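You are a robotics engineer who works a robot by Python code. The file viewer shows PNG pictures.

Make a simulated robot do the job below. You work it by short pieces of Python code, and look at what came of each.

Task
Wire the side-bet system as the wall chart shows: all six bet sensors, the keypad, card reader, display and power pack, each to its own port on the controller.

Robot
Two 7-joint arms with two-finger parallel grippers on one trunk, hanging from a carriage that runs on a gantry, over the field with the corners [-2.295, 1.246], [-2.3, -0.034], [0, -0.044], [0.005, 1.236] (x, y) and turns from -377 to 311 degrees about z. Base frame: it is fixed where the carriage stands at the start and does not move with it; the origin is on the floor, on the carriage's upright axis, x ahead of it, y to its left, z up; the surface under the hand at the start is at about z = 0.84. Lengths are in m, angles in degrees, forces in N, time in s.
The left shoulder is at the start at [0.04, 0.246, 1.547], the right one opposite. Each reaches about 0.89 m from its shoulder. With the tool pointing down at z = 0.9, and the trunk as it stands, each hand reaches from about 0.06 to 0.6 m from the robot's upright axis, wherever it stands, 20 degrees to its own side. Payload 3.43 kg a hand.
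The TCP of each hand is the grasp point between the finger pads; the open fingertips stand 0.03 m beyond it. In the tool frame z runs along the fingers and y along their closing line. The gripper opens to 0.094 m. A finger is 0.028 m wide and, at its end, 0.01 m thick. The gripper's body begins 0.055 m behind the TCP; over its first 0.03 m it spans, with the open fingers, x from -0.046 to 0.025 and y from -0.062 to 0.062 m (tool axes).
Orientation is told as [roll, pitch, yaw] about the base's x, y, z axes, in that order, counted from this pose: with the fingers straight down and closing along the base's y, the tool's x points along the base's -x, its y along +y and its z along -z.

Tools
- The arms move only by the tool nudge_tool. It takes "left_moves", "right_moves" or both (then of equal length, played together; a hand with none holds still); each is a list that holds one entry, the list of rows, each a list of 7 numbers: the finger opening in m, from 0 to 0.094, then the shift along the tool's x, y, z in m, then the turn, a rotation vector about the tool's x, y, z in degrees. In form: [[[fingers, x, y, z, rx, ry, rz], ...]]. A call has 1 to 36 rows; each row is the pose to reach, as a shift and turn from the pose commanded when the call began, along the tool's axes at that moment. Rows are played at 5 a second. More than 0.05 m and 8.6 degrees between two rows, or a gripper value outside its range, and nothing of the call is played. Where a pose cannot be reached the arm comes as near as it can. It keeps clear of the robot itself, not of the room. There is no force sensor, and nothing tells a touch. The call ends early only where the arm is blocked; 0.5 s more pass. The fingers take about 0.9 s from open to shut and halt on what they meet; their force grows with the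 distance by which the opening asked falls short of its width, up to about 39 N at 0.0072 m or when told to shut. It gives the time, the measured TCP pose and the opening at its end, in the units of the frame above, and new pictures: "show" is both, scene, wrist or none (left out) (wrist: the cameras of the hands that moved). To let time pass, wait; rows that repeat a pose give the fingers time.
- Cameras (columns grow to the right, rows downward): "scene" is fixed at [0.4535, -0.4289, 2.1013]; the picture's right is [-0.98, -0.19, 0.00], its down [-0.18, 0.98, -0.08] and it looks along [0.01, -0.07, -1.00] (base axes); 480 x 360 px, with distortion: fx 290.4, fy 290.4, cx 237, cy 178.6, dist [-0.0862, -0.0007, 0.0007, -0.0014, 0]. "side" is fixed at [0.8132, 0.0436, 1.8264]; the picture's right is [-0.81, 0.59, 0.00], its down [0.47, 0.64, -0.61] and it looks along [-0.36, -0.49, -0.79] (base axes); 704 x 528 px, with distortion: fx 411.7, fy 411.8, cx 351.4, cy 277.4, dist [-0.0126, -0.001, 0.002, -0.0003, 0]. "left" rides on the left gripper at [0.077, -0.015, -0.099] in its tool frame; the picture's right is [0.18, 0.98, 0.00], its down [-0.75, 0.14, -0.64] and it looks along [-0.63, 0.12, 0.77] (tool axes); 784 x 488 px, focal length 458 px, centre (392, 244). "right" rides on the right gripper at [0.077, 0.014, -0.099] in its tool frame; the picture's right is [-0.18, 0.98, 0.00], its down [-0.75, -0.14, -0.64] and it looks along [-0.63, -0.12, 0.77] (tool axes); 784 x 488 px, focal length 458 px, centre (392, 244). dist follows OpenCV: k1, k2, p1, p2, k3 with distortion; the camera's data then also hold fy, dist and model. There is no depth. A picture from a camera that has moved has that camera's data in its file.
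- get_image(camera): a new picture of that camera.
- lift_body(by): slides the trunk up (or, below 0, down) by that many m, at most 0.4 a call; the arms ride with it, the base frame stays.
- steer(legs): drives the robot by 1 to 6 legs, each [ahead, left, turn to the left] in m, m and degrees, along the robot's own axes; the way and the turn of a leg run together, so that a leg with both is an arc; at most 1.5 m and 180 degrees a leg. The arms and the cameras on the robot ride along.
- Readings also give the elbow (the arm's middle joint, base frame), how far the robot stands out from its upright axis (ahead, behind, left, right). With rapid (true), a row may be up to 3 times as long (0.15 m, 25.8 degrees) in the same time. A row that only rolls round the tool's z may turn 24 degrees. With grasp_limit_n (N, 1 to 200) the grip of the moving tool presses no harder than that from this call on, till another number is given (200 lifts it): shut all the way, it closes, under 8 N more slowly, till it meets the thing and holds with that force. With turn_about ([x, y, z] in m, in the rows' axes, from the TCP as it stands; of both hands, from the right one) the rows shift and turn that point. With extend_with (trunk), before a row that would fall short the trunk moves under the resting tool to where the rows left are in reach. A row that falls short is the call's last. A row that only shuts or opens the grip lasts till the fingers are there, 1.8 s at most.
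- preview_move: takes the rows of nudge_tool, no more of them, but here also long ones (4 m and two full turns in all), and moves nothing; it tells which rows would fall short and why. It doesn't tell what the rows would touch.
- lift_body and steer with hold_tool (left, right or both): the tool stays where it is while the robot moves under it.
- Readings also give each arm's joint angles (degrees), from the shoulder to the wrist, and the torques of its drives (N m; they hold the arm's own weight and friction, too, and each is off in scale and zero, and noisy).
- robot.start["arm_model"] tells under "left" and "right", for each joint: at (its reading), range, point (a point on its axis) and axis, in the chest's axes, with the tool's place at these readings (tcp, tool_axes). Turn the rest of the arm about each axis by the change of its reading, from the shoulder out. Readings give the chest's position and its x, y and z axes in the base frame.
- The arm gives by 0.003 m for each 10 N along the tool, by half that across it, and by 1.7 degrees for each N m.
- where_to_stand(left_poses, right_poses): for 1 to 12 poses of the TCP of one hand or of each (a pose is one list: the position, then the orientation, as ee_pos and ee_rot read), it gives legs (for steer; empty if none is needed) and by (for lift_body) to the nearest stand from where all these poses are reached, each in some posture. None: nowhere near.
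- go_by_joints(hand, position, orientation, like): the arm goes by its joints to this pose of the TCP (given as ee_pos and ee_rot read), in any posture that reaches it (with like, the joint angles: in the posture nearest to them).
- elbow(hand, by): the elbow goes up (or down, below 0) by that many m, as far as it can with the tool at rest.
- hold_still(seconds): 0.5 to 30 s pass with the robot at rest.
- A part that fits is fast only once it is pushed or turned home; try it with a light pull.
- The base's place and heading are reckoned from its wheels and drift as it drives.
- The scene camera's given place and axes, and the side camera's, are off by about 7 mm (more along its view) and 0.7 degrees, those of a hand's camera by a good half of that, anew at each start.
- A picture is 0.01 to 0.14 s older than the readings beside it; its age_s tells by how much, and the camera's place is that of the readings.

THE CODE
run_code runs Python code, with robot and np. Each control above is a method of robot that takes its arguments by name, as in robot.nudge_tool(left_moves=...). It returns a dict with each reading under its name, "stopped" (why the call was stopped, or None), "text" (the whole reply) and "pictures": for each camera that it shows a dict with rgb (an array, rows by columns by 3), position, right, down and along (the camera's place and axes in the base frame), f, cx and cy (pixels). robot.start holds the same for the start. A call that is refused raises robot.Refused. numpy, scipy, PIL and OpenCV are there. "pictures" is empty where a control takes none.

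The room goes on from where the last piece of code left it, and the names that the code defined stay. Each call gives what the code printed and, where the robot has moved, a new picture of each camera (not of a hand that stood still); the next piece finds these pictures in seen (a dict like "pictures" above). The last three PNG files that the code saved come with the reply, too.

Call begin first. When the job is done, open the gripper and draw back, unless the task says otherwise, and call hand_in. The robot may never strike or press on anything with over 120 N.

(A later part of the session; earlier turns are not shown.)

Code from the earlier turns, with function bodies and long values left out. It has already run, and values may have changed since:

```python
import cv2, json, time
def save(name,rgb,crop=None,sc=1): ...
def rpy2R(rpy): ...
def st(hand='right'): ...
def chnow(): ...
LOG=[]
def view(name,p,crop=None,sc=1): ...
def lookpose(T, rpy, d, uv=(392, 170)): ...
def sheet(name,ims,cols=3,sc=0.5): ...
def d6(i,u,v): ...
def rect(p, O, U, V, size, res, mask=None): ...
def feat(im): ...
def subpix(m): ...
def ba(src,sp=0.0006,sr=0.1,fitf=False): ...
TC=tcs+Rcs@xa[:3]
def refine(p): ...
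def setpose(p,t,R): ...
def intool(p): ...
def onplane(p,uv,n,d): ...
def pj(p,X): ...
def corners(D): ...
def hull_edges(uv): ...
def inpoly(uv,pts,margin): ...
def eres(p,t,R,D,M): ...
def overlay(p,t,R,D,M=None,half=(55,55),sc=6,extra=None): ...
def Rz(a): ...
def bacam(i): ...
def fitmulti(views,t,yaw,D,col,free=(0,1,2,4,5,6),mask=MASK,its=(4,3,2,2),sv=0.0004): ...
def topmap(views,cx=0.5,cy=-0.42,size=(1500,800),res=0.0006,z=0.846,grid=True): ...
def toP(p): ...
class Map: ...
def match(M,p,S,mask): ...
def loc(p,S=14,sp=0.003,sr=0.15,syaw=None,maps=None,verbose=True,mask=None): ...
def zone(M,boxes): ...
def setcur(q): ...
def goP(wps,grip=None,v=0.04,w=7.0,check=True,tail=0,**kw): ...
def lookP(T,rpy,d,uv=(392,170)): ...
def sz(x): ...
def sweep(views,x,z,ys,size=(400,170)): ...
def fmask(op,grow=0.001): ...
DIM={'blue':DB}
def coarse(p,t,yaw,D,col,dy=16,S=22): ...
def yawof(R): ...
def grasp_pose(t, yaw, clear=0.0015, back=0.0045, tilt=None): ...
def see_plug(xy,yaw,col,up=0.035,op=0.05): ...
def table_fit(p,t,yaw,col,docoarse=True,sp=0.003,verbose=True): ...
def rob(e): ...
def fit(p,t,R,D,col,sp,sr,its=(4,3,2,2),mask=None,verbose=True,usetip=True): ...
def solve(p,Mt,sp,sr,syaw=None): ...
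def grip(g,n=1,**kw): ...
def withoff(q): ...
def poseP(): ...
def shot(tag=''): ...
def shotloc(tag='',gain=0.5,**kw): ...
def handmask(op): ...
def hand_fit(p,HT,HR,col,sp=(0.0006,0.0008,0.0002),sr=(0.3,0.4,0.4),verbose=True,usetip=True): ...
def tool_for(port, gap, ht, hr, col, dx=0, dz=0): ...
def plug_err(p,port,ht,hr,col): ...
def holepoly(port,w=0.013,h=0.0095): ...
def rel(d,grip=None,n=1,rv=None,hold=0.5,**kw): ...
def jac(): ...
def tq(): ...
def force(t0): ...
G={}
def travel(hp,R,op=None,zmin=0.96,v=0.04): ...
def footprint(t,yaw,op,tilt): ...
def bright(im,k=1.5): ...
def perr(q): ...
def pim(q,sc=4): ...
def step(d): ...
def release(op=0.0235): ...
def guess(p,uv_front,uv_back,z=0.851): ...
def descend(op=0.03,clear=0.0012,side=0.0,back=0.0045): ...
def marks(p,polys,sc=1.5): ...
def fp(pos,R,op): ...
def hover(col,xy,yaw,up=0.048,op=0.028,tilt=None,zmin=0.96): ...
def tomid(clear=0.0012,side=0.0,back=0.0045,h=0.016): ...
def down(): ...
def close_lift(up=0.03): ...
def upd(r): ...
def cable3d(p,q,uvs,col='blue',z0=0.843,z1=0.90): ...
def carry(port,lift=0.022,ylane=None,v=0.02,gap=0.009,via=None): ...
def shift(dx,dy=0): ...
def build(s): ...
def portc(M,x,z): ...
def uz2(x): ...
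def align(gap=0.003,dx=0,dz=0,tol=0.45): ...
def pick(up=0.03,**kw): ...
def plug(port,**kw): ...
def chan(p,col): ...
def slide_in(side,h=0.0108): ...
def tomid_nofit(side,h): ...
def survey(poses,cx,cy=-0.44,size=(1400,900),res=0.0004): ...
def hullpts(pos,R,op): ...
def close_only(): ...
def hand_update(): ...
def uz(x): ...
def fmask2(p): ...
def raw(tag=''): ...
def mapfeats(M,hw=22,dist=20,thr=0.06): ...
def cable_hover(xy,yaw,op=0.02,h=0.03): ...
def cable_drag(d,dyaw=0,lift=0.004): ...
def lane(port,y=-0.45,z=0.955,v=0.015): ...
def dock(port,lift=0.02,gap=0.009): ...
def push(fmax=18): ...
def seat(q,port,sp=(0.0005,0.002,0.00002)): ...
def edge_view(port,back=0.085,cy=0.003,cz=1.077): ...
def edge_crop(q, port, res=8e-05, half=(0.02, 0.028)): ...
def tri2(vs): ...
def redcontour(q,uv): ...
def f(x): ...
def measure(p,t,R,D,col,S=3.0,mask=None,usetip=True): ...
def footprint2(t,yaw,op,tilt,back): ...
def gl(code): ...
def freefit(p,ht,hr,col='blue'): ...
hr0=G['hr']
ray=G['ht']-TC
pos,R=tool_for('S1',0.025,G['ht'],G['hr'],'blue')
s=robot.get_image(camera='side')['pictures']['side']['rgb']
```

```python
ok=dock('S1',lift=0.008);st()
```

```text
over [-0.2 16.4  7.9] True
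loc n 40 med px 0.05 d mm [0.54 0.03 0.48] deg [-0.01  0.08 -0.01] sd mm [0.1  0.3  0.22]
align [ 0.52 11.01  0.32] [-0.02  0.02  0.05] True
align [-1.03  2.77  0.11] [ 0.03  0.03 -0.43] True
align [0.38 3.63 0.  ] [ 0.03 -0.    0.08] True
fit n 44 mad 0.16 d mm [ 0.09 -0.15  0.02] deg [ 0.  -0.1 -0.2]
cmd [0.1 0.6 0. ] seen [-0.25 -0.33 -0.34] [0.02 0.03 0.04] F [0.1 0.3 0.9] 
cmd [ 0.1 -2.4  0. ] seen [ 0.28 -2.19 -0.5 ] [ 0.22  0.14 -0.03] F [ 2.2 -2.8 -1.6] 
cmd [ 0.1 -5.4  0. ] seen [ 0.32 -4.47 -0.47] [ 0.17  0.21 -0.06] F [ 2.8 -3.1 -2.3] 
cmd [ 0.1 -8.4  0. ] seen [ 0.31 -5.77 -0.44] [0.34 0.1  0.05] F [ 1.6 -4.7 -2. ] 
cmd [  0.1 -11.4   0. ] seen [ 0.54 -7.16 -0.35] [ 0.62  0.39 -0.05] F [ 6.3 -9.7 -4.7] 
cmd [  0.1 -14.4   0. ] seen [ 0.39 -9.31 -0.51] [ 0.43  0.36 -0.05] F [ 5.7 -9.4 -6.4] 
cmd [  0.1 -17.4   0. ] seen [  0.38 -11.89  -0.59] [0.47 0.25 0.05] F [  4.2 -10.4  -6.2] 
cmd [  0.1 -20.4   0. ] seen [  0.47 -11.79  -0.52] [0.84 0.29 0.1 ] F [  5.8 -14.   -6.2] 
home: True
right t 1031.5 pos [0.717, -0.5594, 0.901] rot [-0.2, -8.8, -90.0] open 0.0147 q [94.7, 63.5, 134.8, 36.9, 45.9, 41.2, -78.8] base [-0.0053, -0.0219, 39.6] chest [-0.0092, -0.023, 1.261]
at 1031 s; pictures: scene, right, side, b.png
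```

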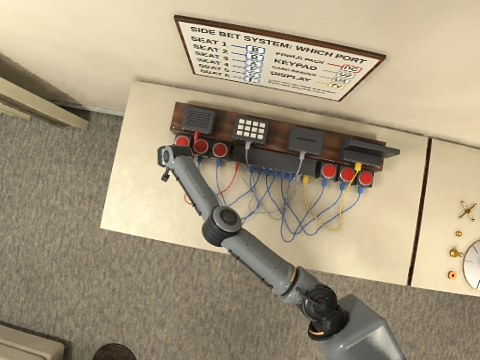

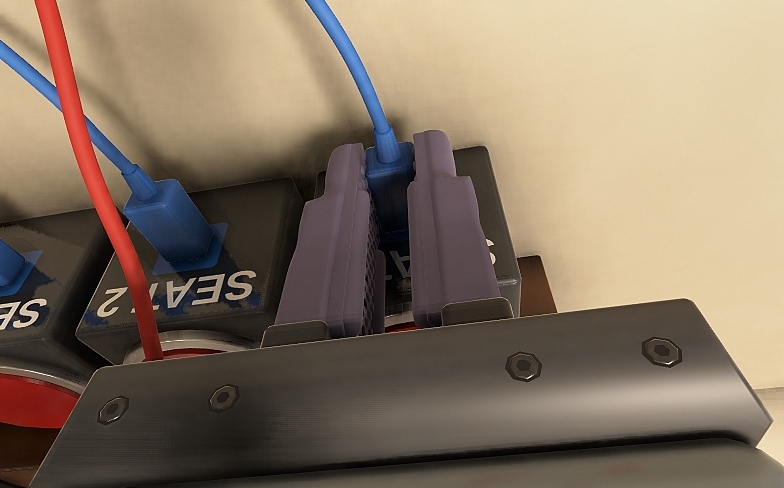

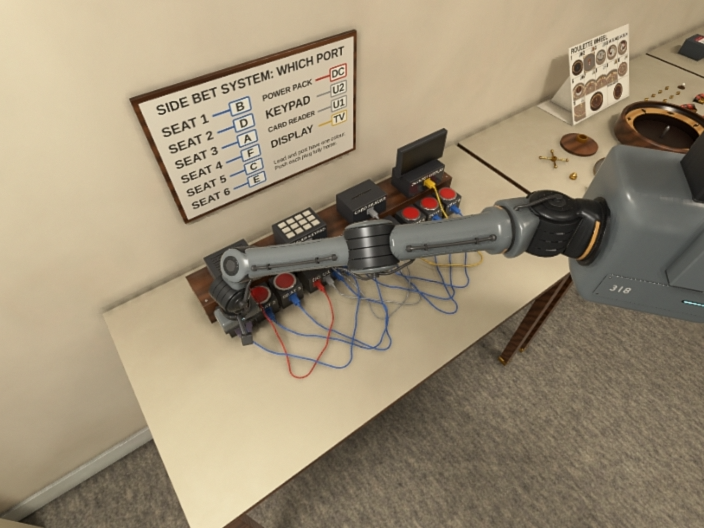

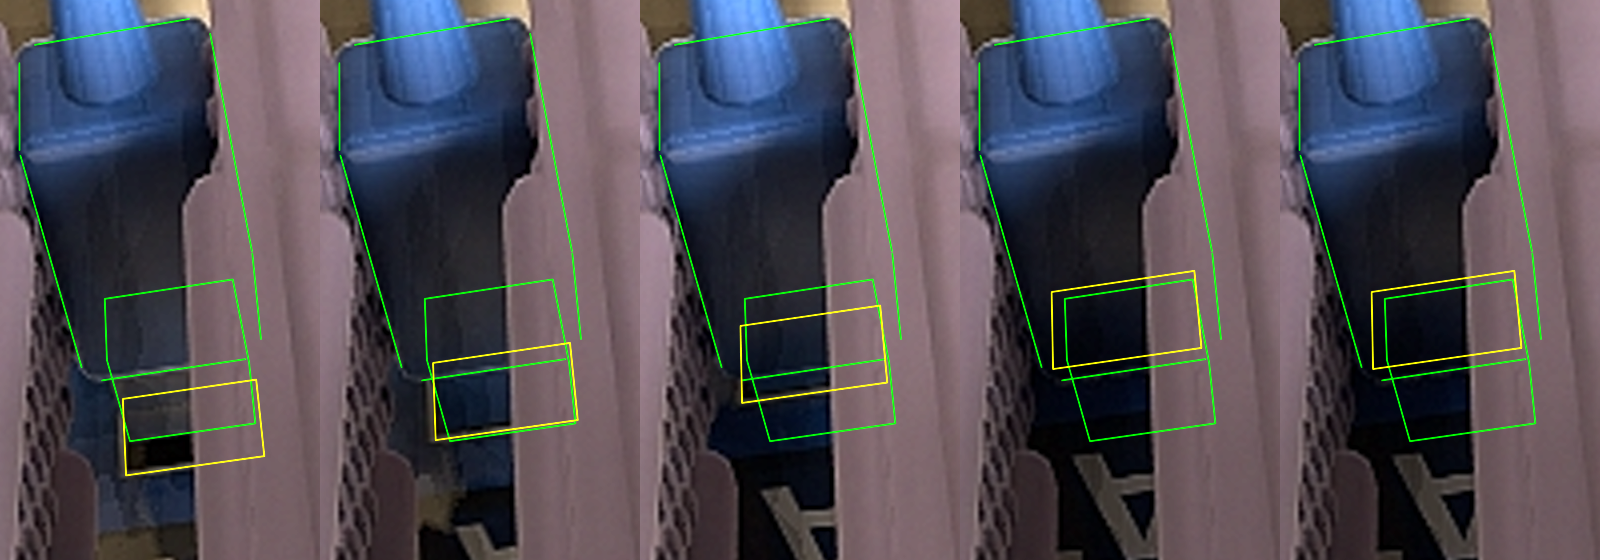

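```python
step([0,-2.0,0]);print(release(op=0.0235))
goP([([0.715,-0.54,1.02],None),([0.68,-0.50,1.05],[0,0,-110])],grip=0.06)
goP([([0.64,-0.52,1.04],[0,0,-179])],grip=0.094)
def edge_view(x,y=-0.577,cz=1.12):
    R=rpy2R([0,0,-179]);cam=np.array([x,y,cz]);pos=cam-R@TC
    goP([(pos,R)],grip=0.094,tail=1);upd(robot.hold_still(seconds=0.5));return shot()
EV2={}
for ks,x in [(['S1'],0.79),(['S2'],0.72),(['S3'],0.645),(['DC','U1'],0.55),(['A','B'],0.485),(['C','D'],0.42)]:
    try:
        q=edge_view(x)
        for k in ks: EV2[k]=q
    except RuntimeError as e: print(ks,e)
def lab(im,k):
    im=im.copy();cv2.putText(im,k,(10,40),cv2.FONT_HERSHEY_SIMPLEX,1.2,(0,255,0),2);return im
sheet('a.png',[lab(bright(edge_crop(EV2[k],k,res=0.0001,half=(0.016,0.026)),1.3),k) for k in EV2],5,1);st()
```

```text
cmd [  0.1 -22.4   0. ] seen [  0.48 -11.83  -0.56] [1.01 0.41 0.09] F [  7.3 -17.3  -6.2] 
cmd [ 0.1 -9.5  0. ] seen [  0.44 -11.75  -0.42] [-0.14  0.13 -0.09] F [1.2 2.5 0.4] 
cmd [  0.1 -11.5   0. ] seen [  0.42 -11.81  -0.46] [0.01 0.12 0.02] F [ 2.  -1.5 -1.5] 
loc n 73 med px 0.05 d mm [-0.3   0.29  0.76] deg [ 0.04 -0.07 -0.02] sd mm [0.02 0.1  0.1 ]
True
right t 1051.3 pos [0.3419, -0.5673, 1.0194] rot [0.3, -0.2, -179.5] open 0.0939 q [143.9, 48.9, 69.8, 115.5, 53.4, 18.6, -48.1] base [-0.0053, -0.022, 39.5] chest [-0.0096, -0.0247, 1.2637]
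at 1051 s; pictures: scene, right, side, c.png, a.png
```

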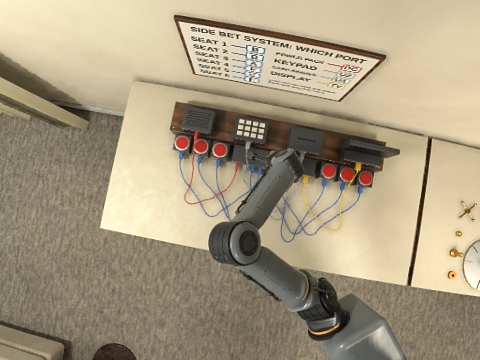

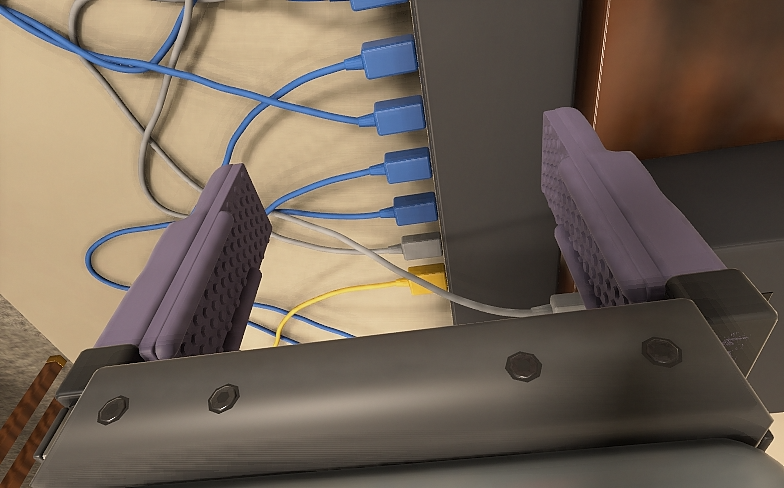

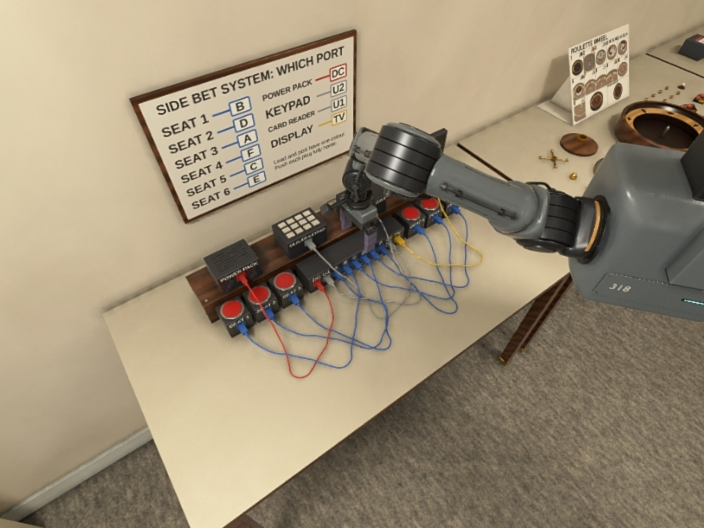

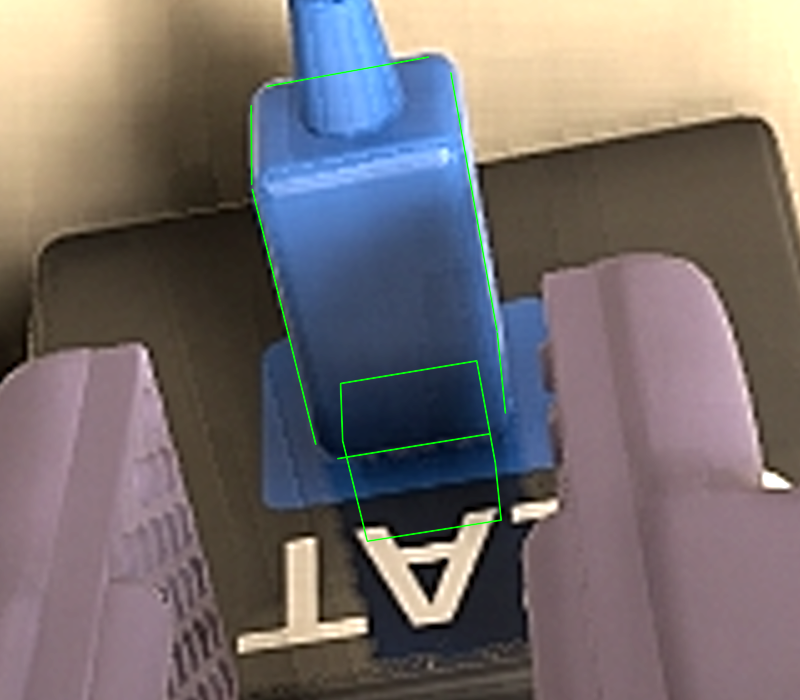

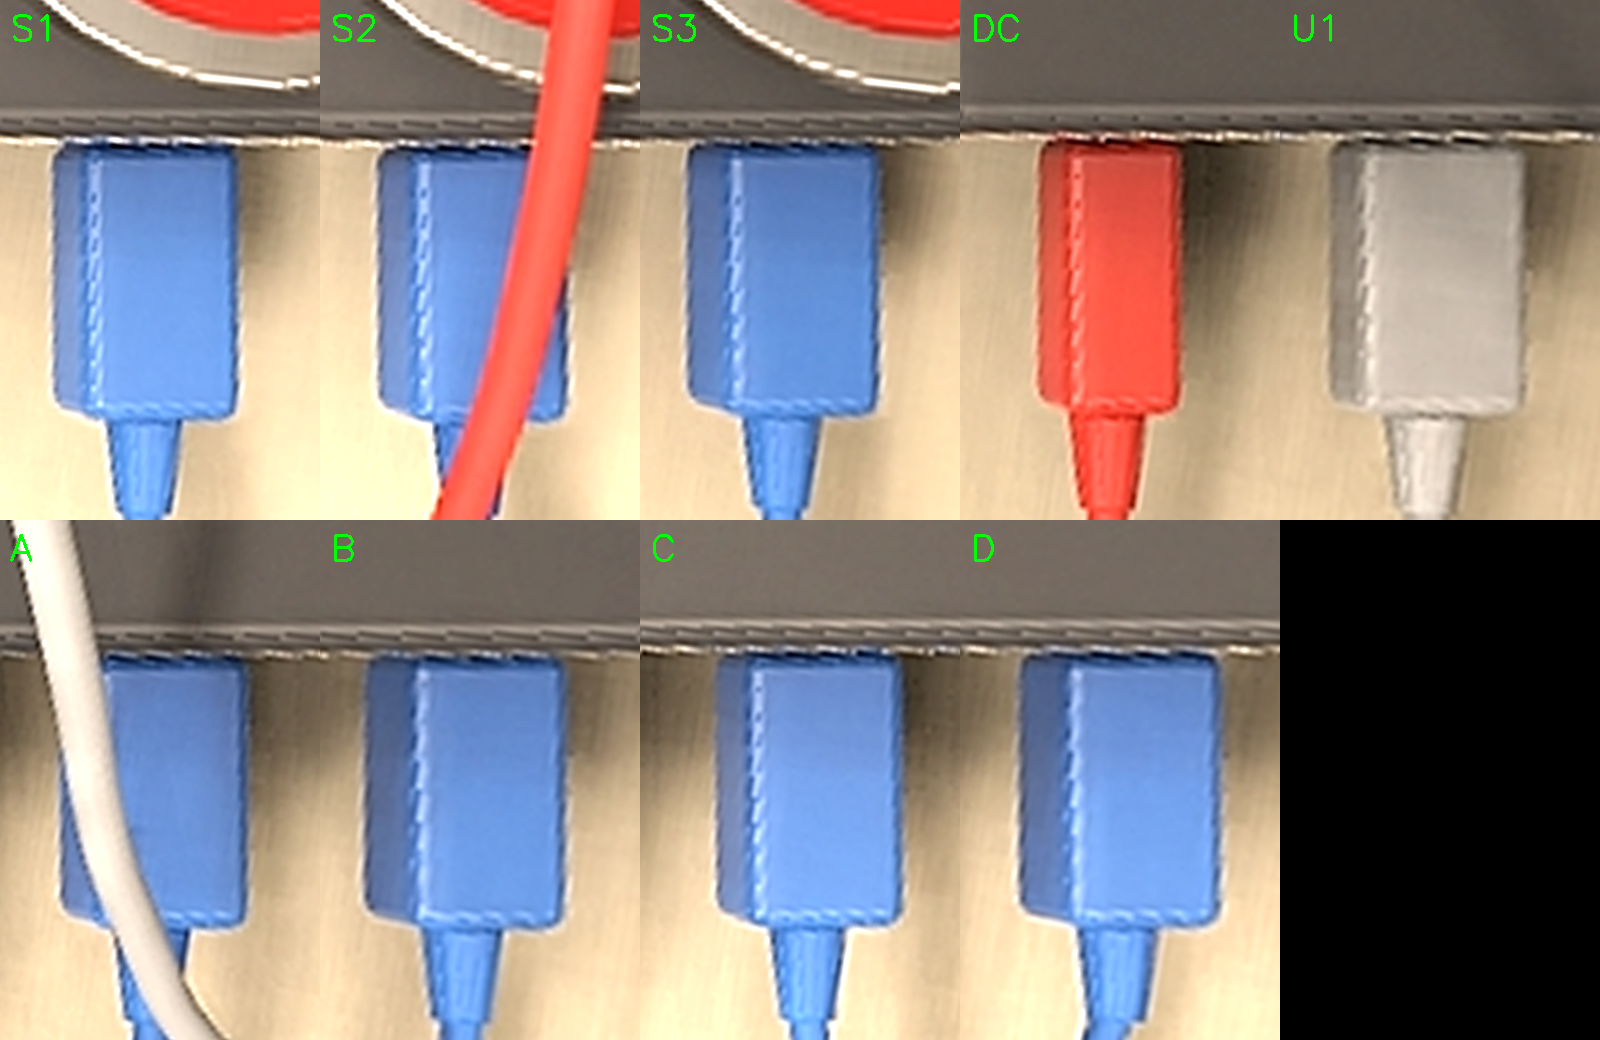

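```python
EV3={}
rel([0.03,0,0.05],n=3)
for ks,x in [(['KP'],0.52),(['PP'],0.725)]:
    try:
        q=edge_view(x,y=-0.656,cz=1.18)
        for k in ks: EV3[k]=q
    except RuntimeError as e: print(ks,e)
goP([([0.55,-0.54,1.08],[0,0,-179])])
shift(-0.25)
for ks,x,y,cz in [(['E','F'],0.355,-0.577,1.12),(['U2','TV'],0.285,-0.577,1.12)]:
    try:
        q=edge_view(x,y,cz)
        for k in ks: EV3[k]=q
    except RuntimeError as e: print(ks,e)
rel([0,0,0.06],n=3)
EV3['CR']=edge_view(0.30,-0.656,1.18)
goP([([0.25,-0.53,1.08],[0,0,-179])])
sheet('a.png',[lab(bright(edge_crop(EV3[k],k,res=0.0001,half=(0.018,0.026)),1.3),k) for k in EV3],4,1);st()
```

```text
right t 1059.9 pos [0.3003, -0.5411, 1.081] rot [-0.2, -0.1, -178.9] open 0.0939 q [143.0, 39.0, 87.7, 92.8, 51.0, 36.7, -17.1] base [-0.2594, -0.0294, 39.8] chest [-0.2616, -0.0294, 1.2638]
right t 1067.7 pos [0.2532, -0.5303, 1.0809] rot [-0.3, 0.0, -179.1] open 0.0939 q [140.4, 36.0, 83.2, 102.5, 54.3, 32.0, -22.4] base [-0.2596, -0.0293, 39.8] chest [-0.2615, -0.0294, 1.2639]
at 1068 s; pictures: scene, right, left, side, a.png
```

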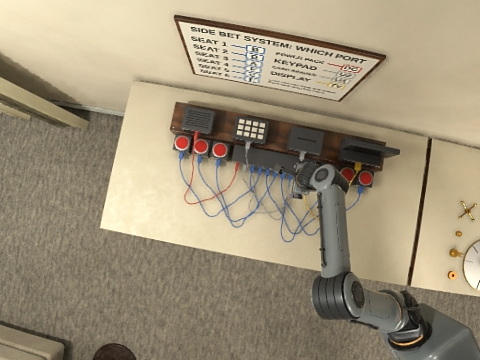

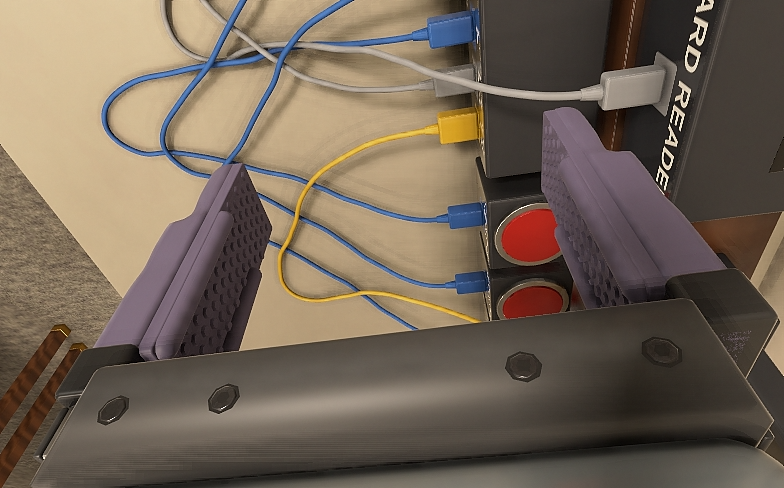

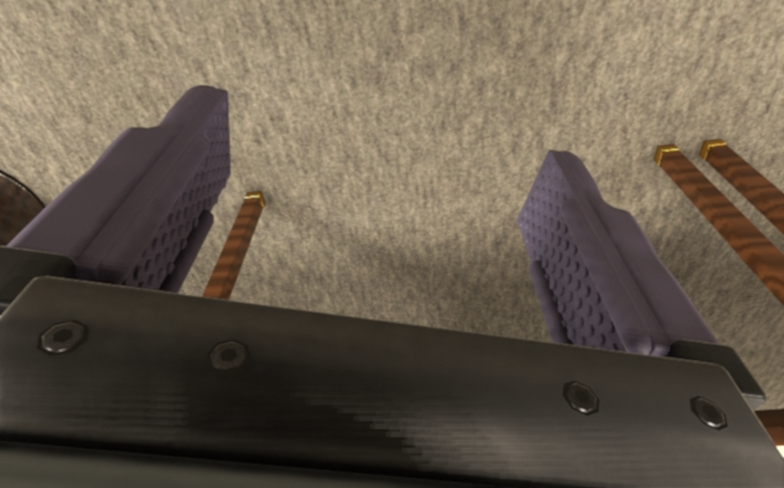

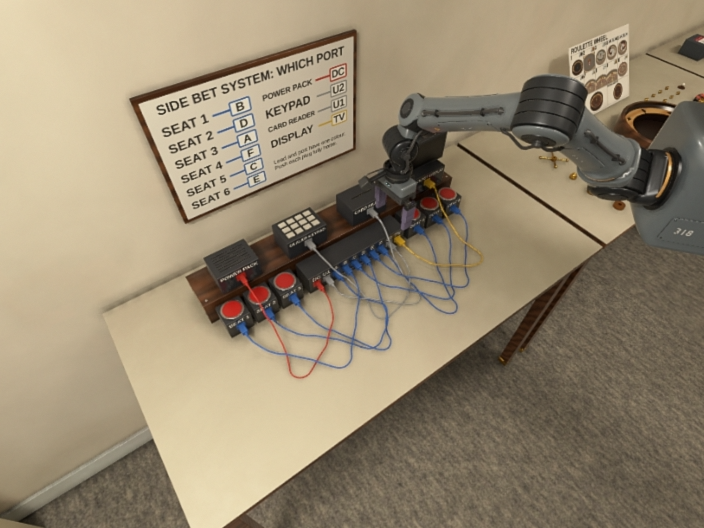

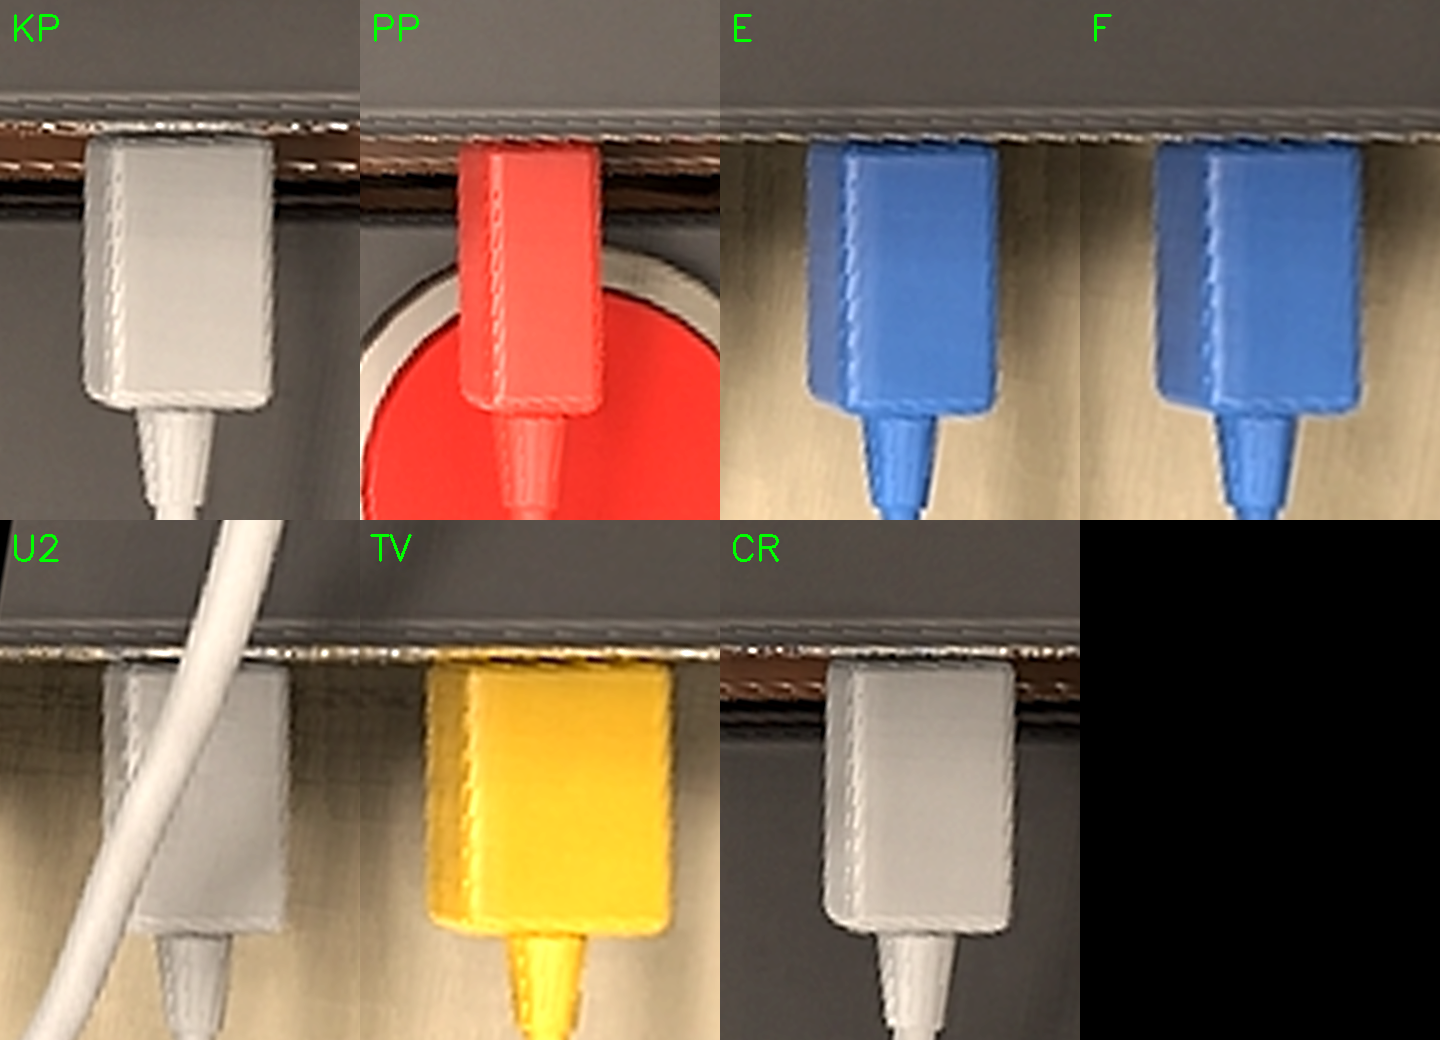

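```python
goP([([0.25,-0.45,1.12],[0,0,-130]),([0.22,-0.40,1.14],[0,12,-90])],grip=0.094)
FV=[]
for pos,rpy in [([0.17,-0.38,1.13],[0,14,-90]),([0.33,-0.38,1.13],[0,14,-90]),([0.47,-0.38,1.13],[0,14,-90])]:
    goP([(pos,rpy)],tail=1);upd(robot.hold_still(seconds=0.5));FV.append(shot())
for i,q in enumerate(FV): save('abc'[i]+'.png',q['rgb'],crop=(0,0,784,400),sc=2)
st()
```

```text
right t 1076.1 pos [0.4721, -0.3828, 1.1288] rot [-0.3, 14.1, -90.4] open 0.0939 q [142.9, 44.0, 113.7, 62.5, 65.0, 55.6, -65.3] base [-0.2596, -0.0294, 39.8] chest [-0.2618, -0.0298, 1.2648]
at 1076 s; pictures: scene, right, side, a.png, b.png, c.png
```

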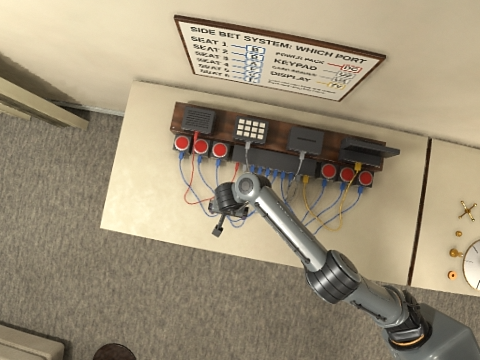

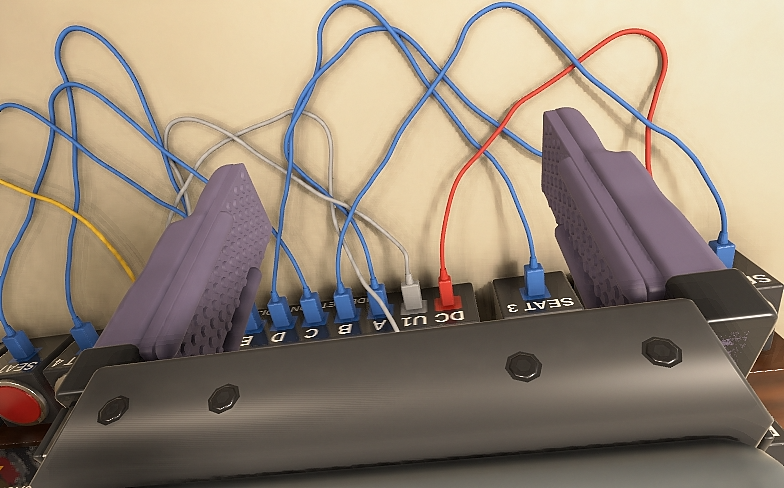

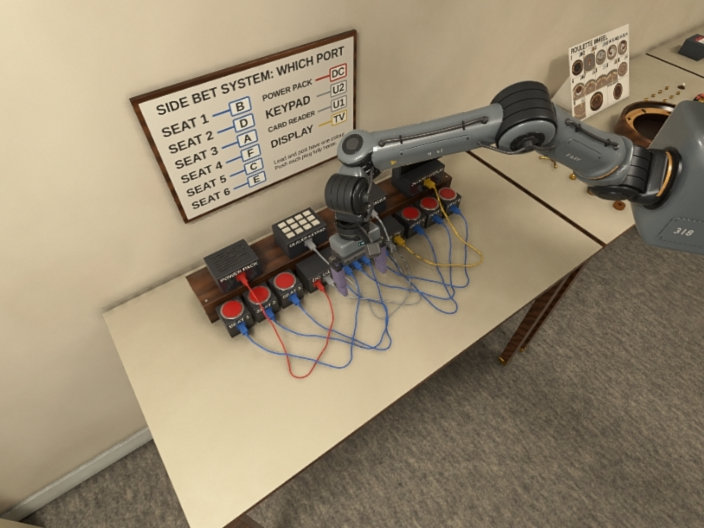

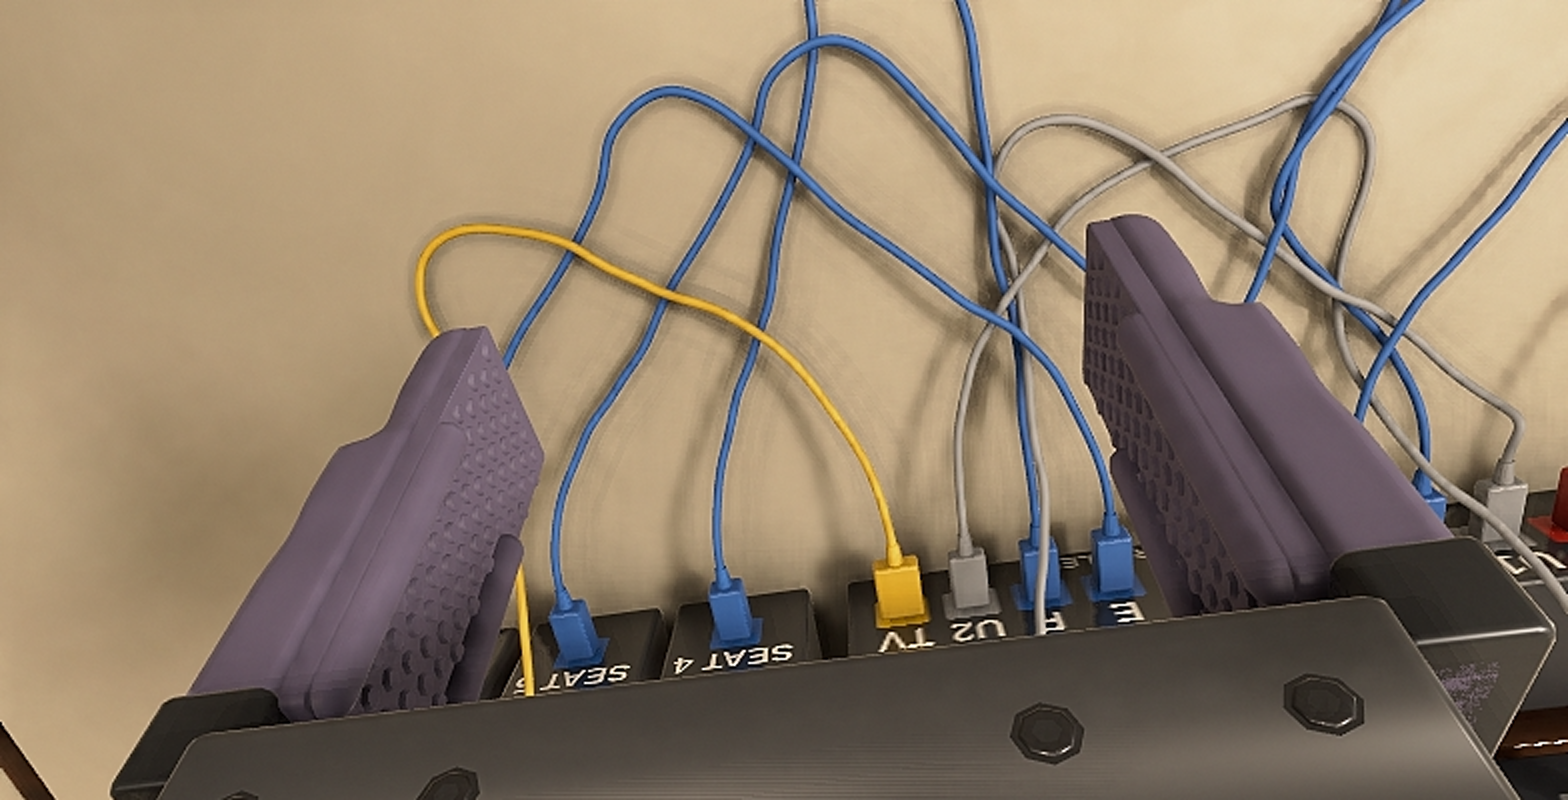

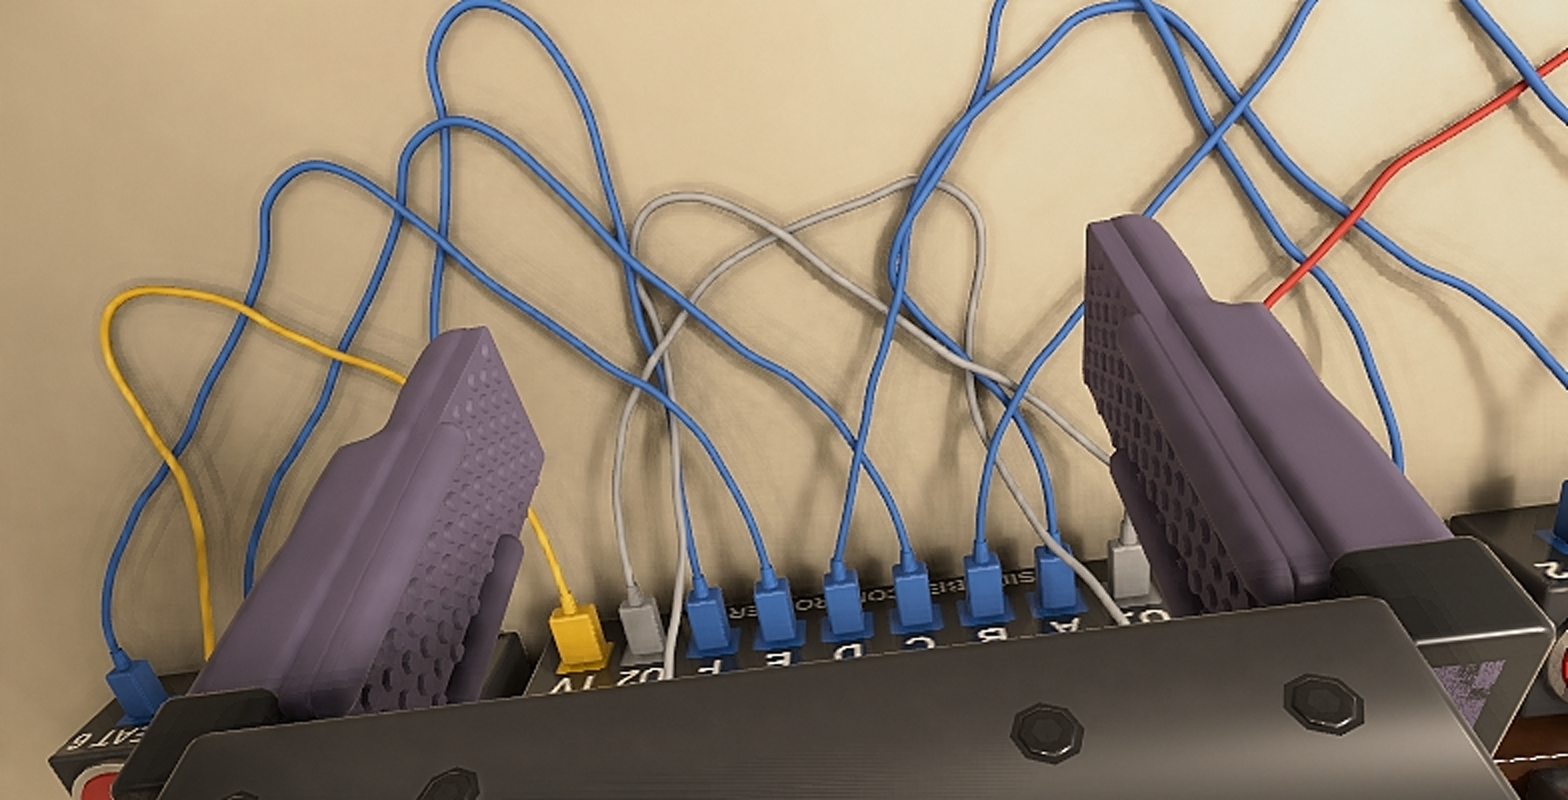

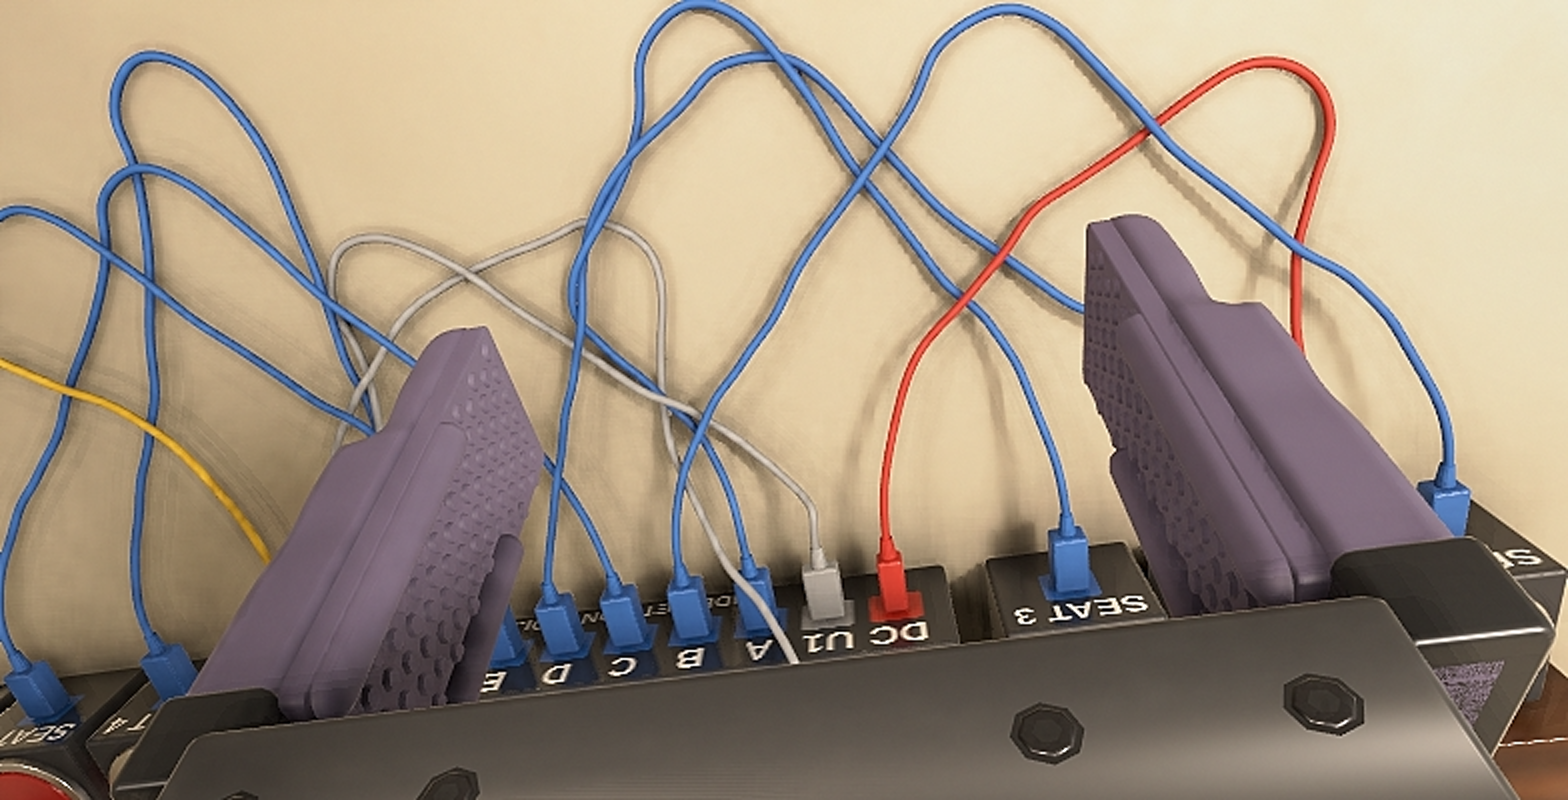

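```python
TV_=[]
for T,rpy,d in [([0.375,-0.39,0.85],[0,5,-130],0.20),([0.36,-0.41,0.85],[0,-15,-160],0.20),([0.39,-0.37,0.85],[0,-15,-70],0.21)]:
    pos=lookP(T,rpy,d,uv=(400,140));pos[2]=max(pos[2],0.935);print(pos)
    c=poseP()[0]
    goP([([*pos[:2],max(min(c[2],1.0),pos[2])],rpy),(pos,rpy)],tail=1);upd(robot.hold_still(seconds=0.5));TV_.append(shot())
for i,q in enumerate(TV_): save('abc'[i]+'.png',q['rgb'],crop=(190,0,610,340),sc=3)
goP([([0.40,-0.36,1.10],[0,0,-90])]);st()
```

```text
[ 0.3794 -0.3851  0.935 ]
[ 0.3905 -0.3991  0.935 ]
[ 0.3774 -0.333   0.935 ]
right t 1086.0 pos [0.4001, -0.362, 1.0992] rot [0.0, 0.1, -90.2] open 0.0939 q [131.8, 20.6, 104.1, 94.2, 55.9, 36.4, -81.1] base [-0.2596, -0.0294, 39.8] chest [-0.261, -0.0292, 1.2649]
at 1086 s; pictures: scene, right, side, a.png, b.png, c.png
```

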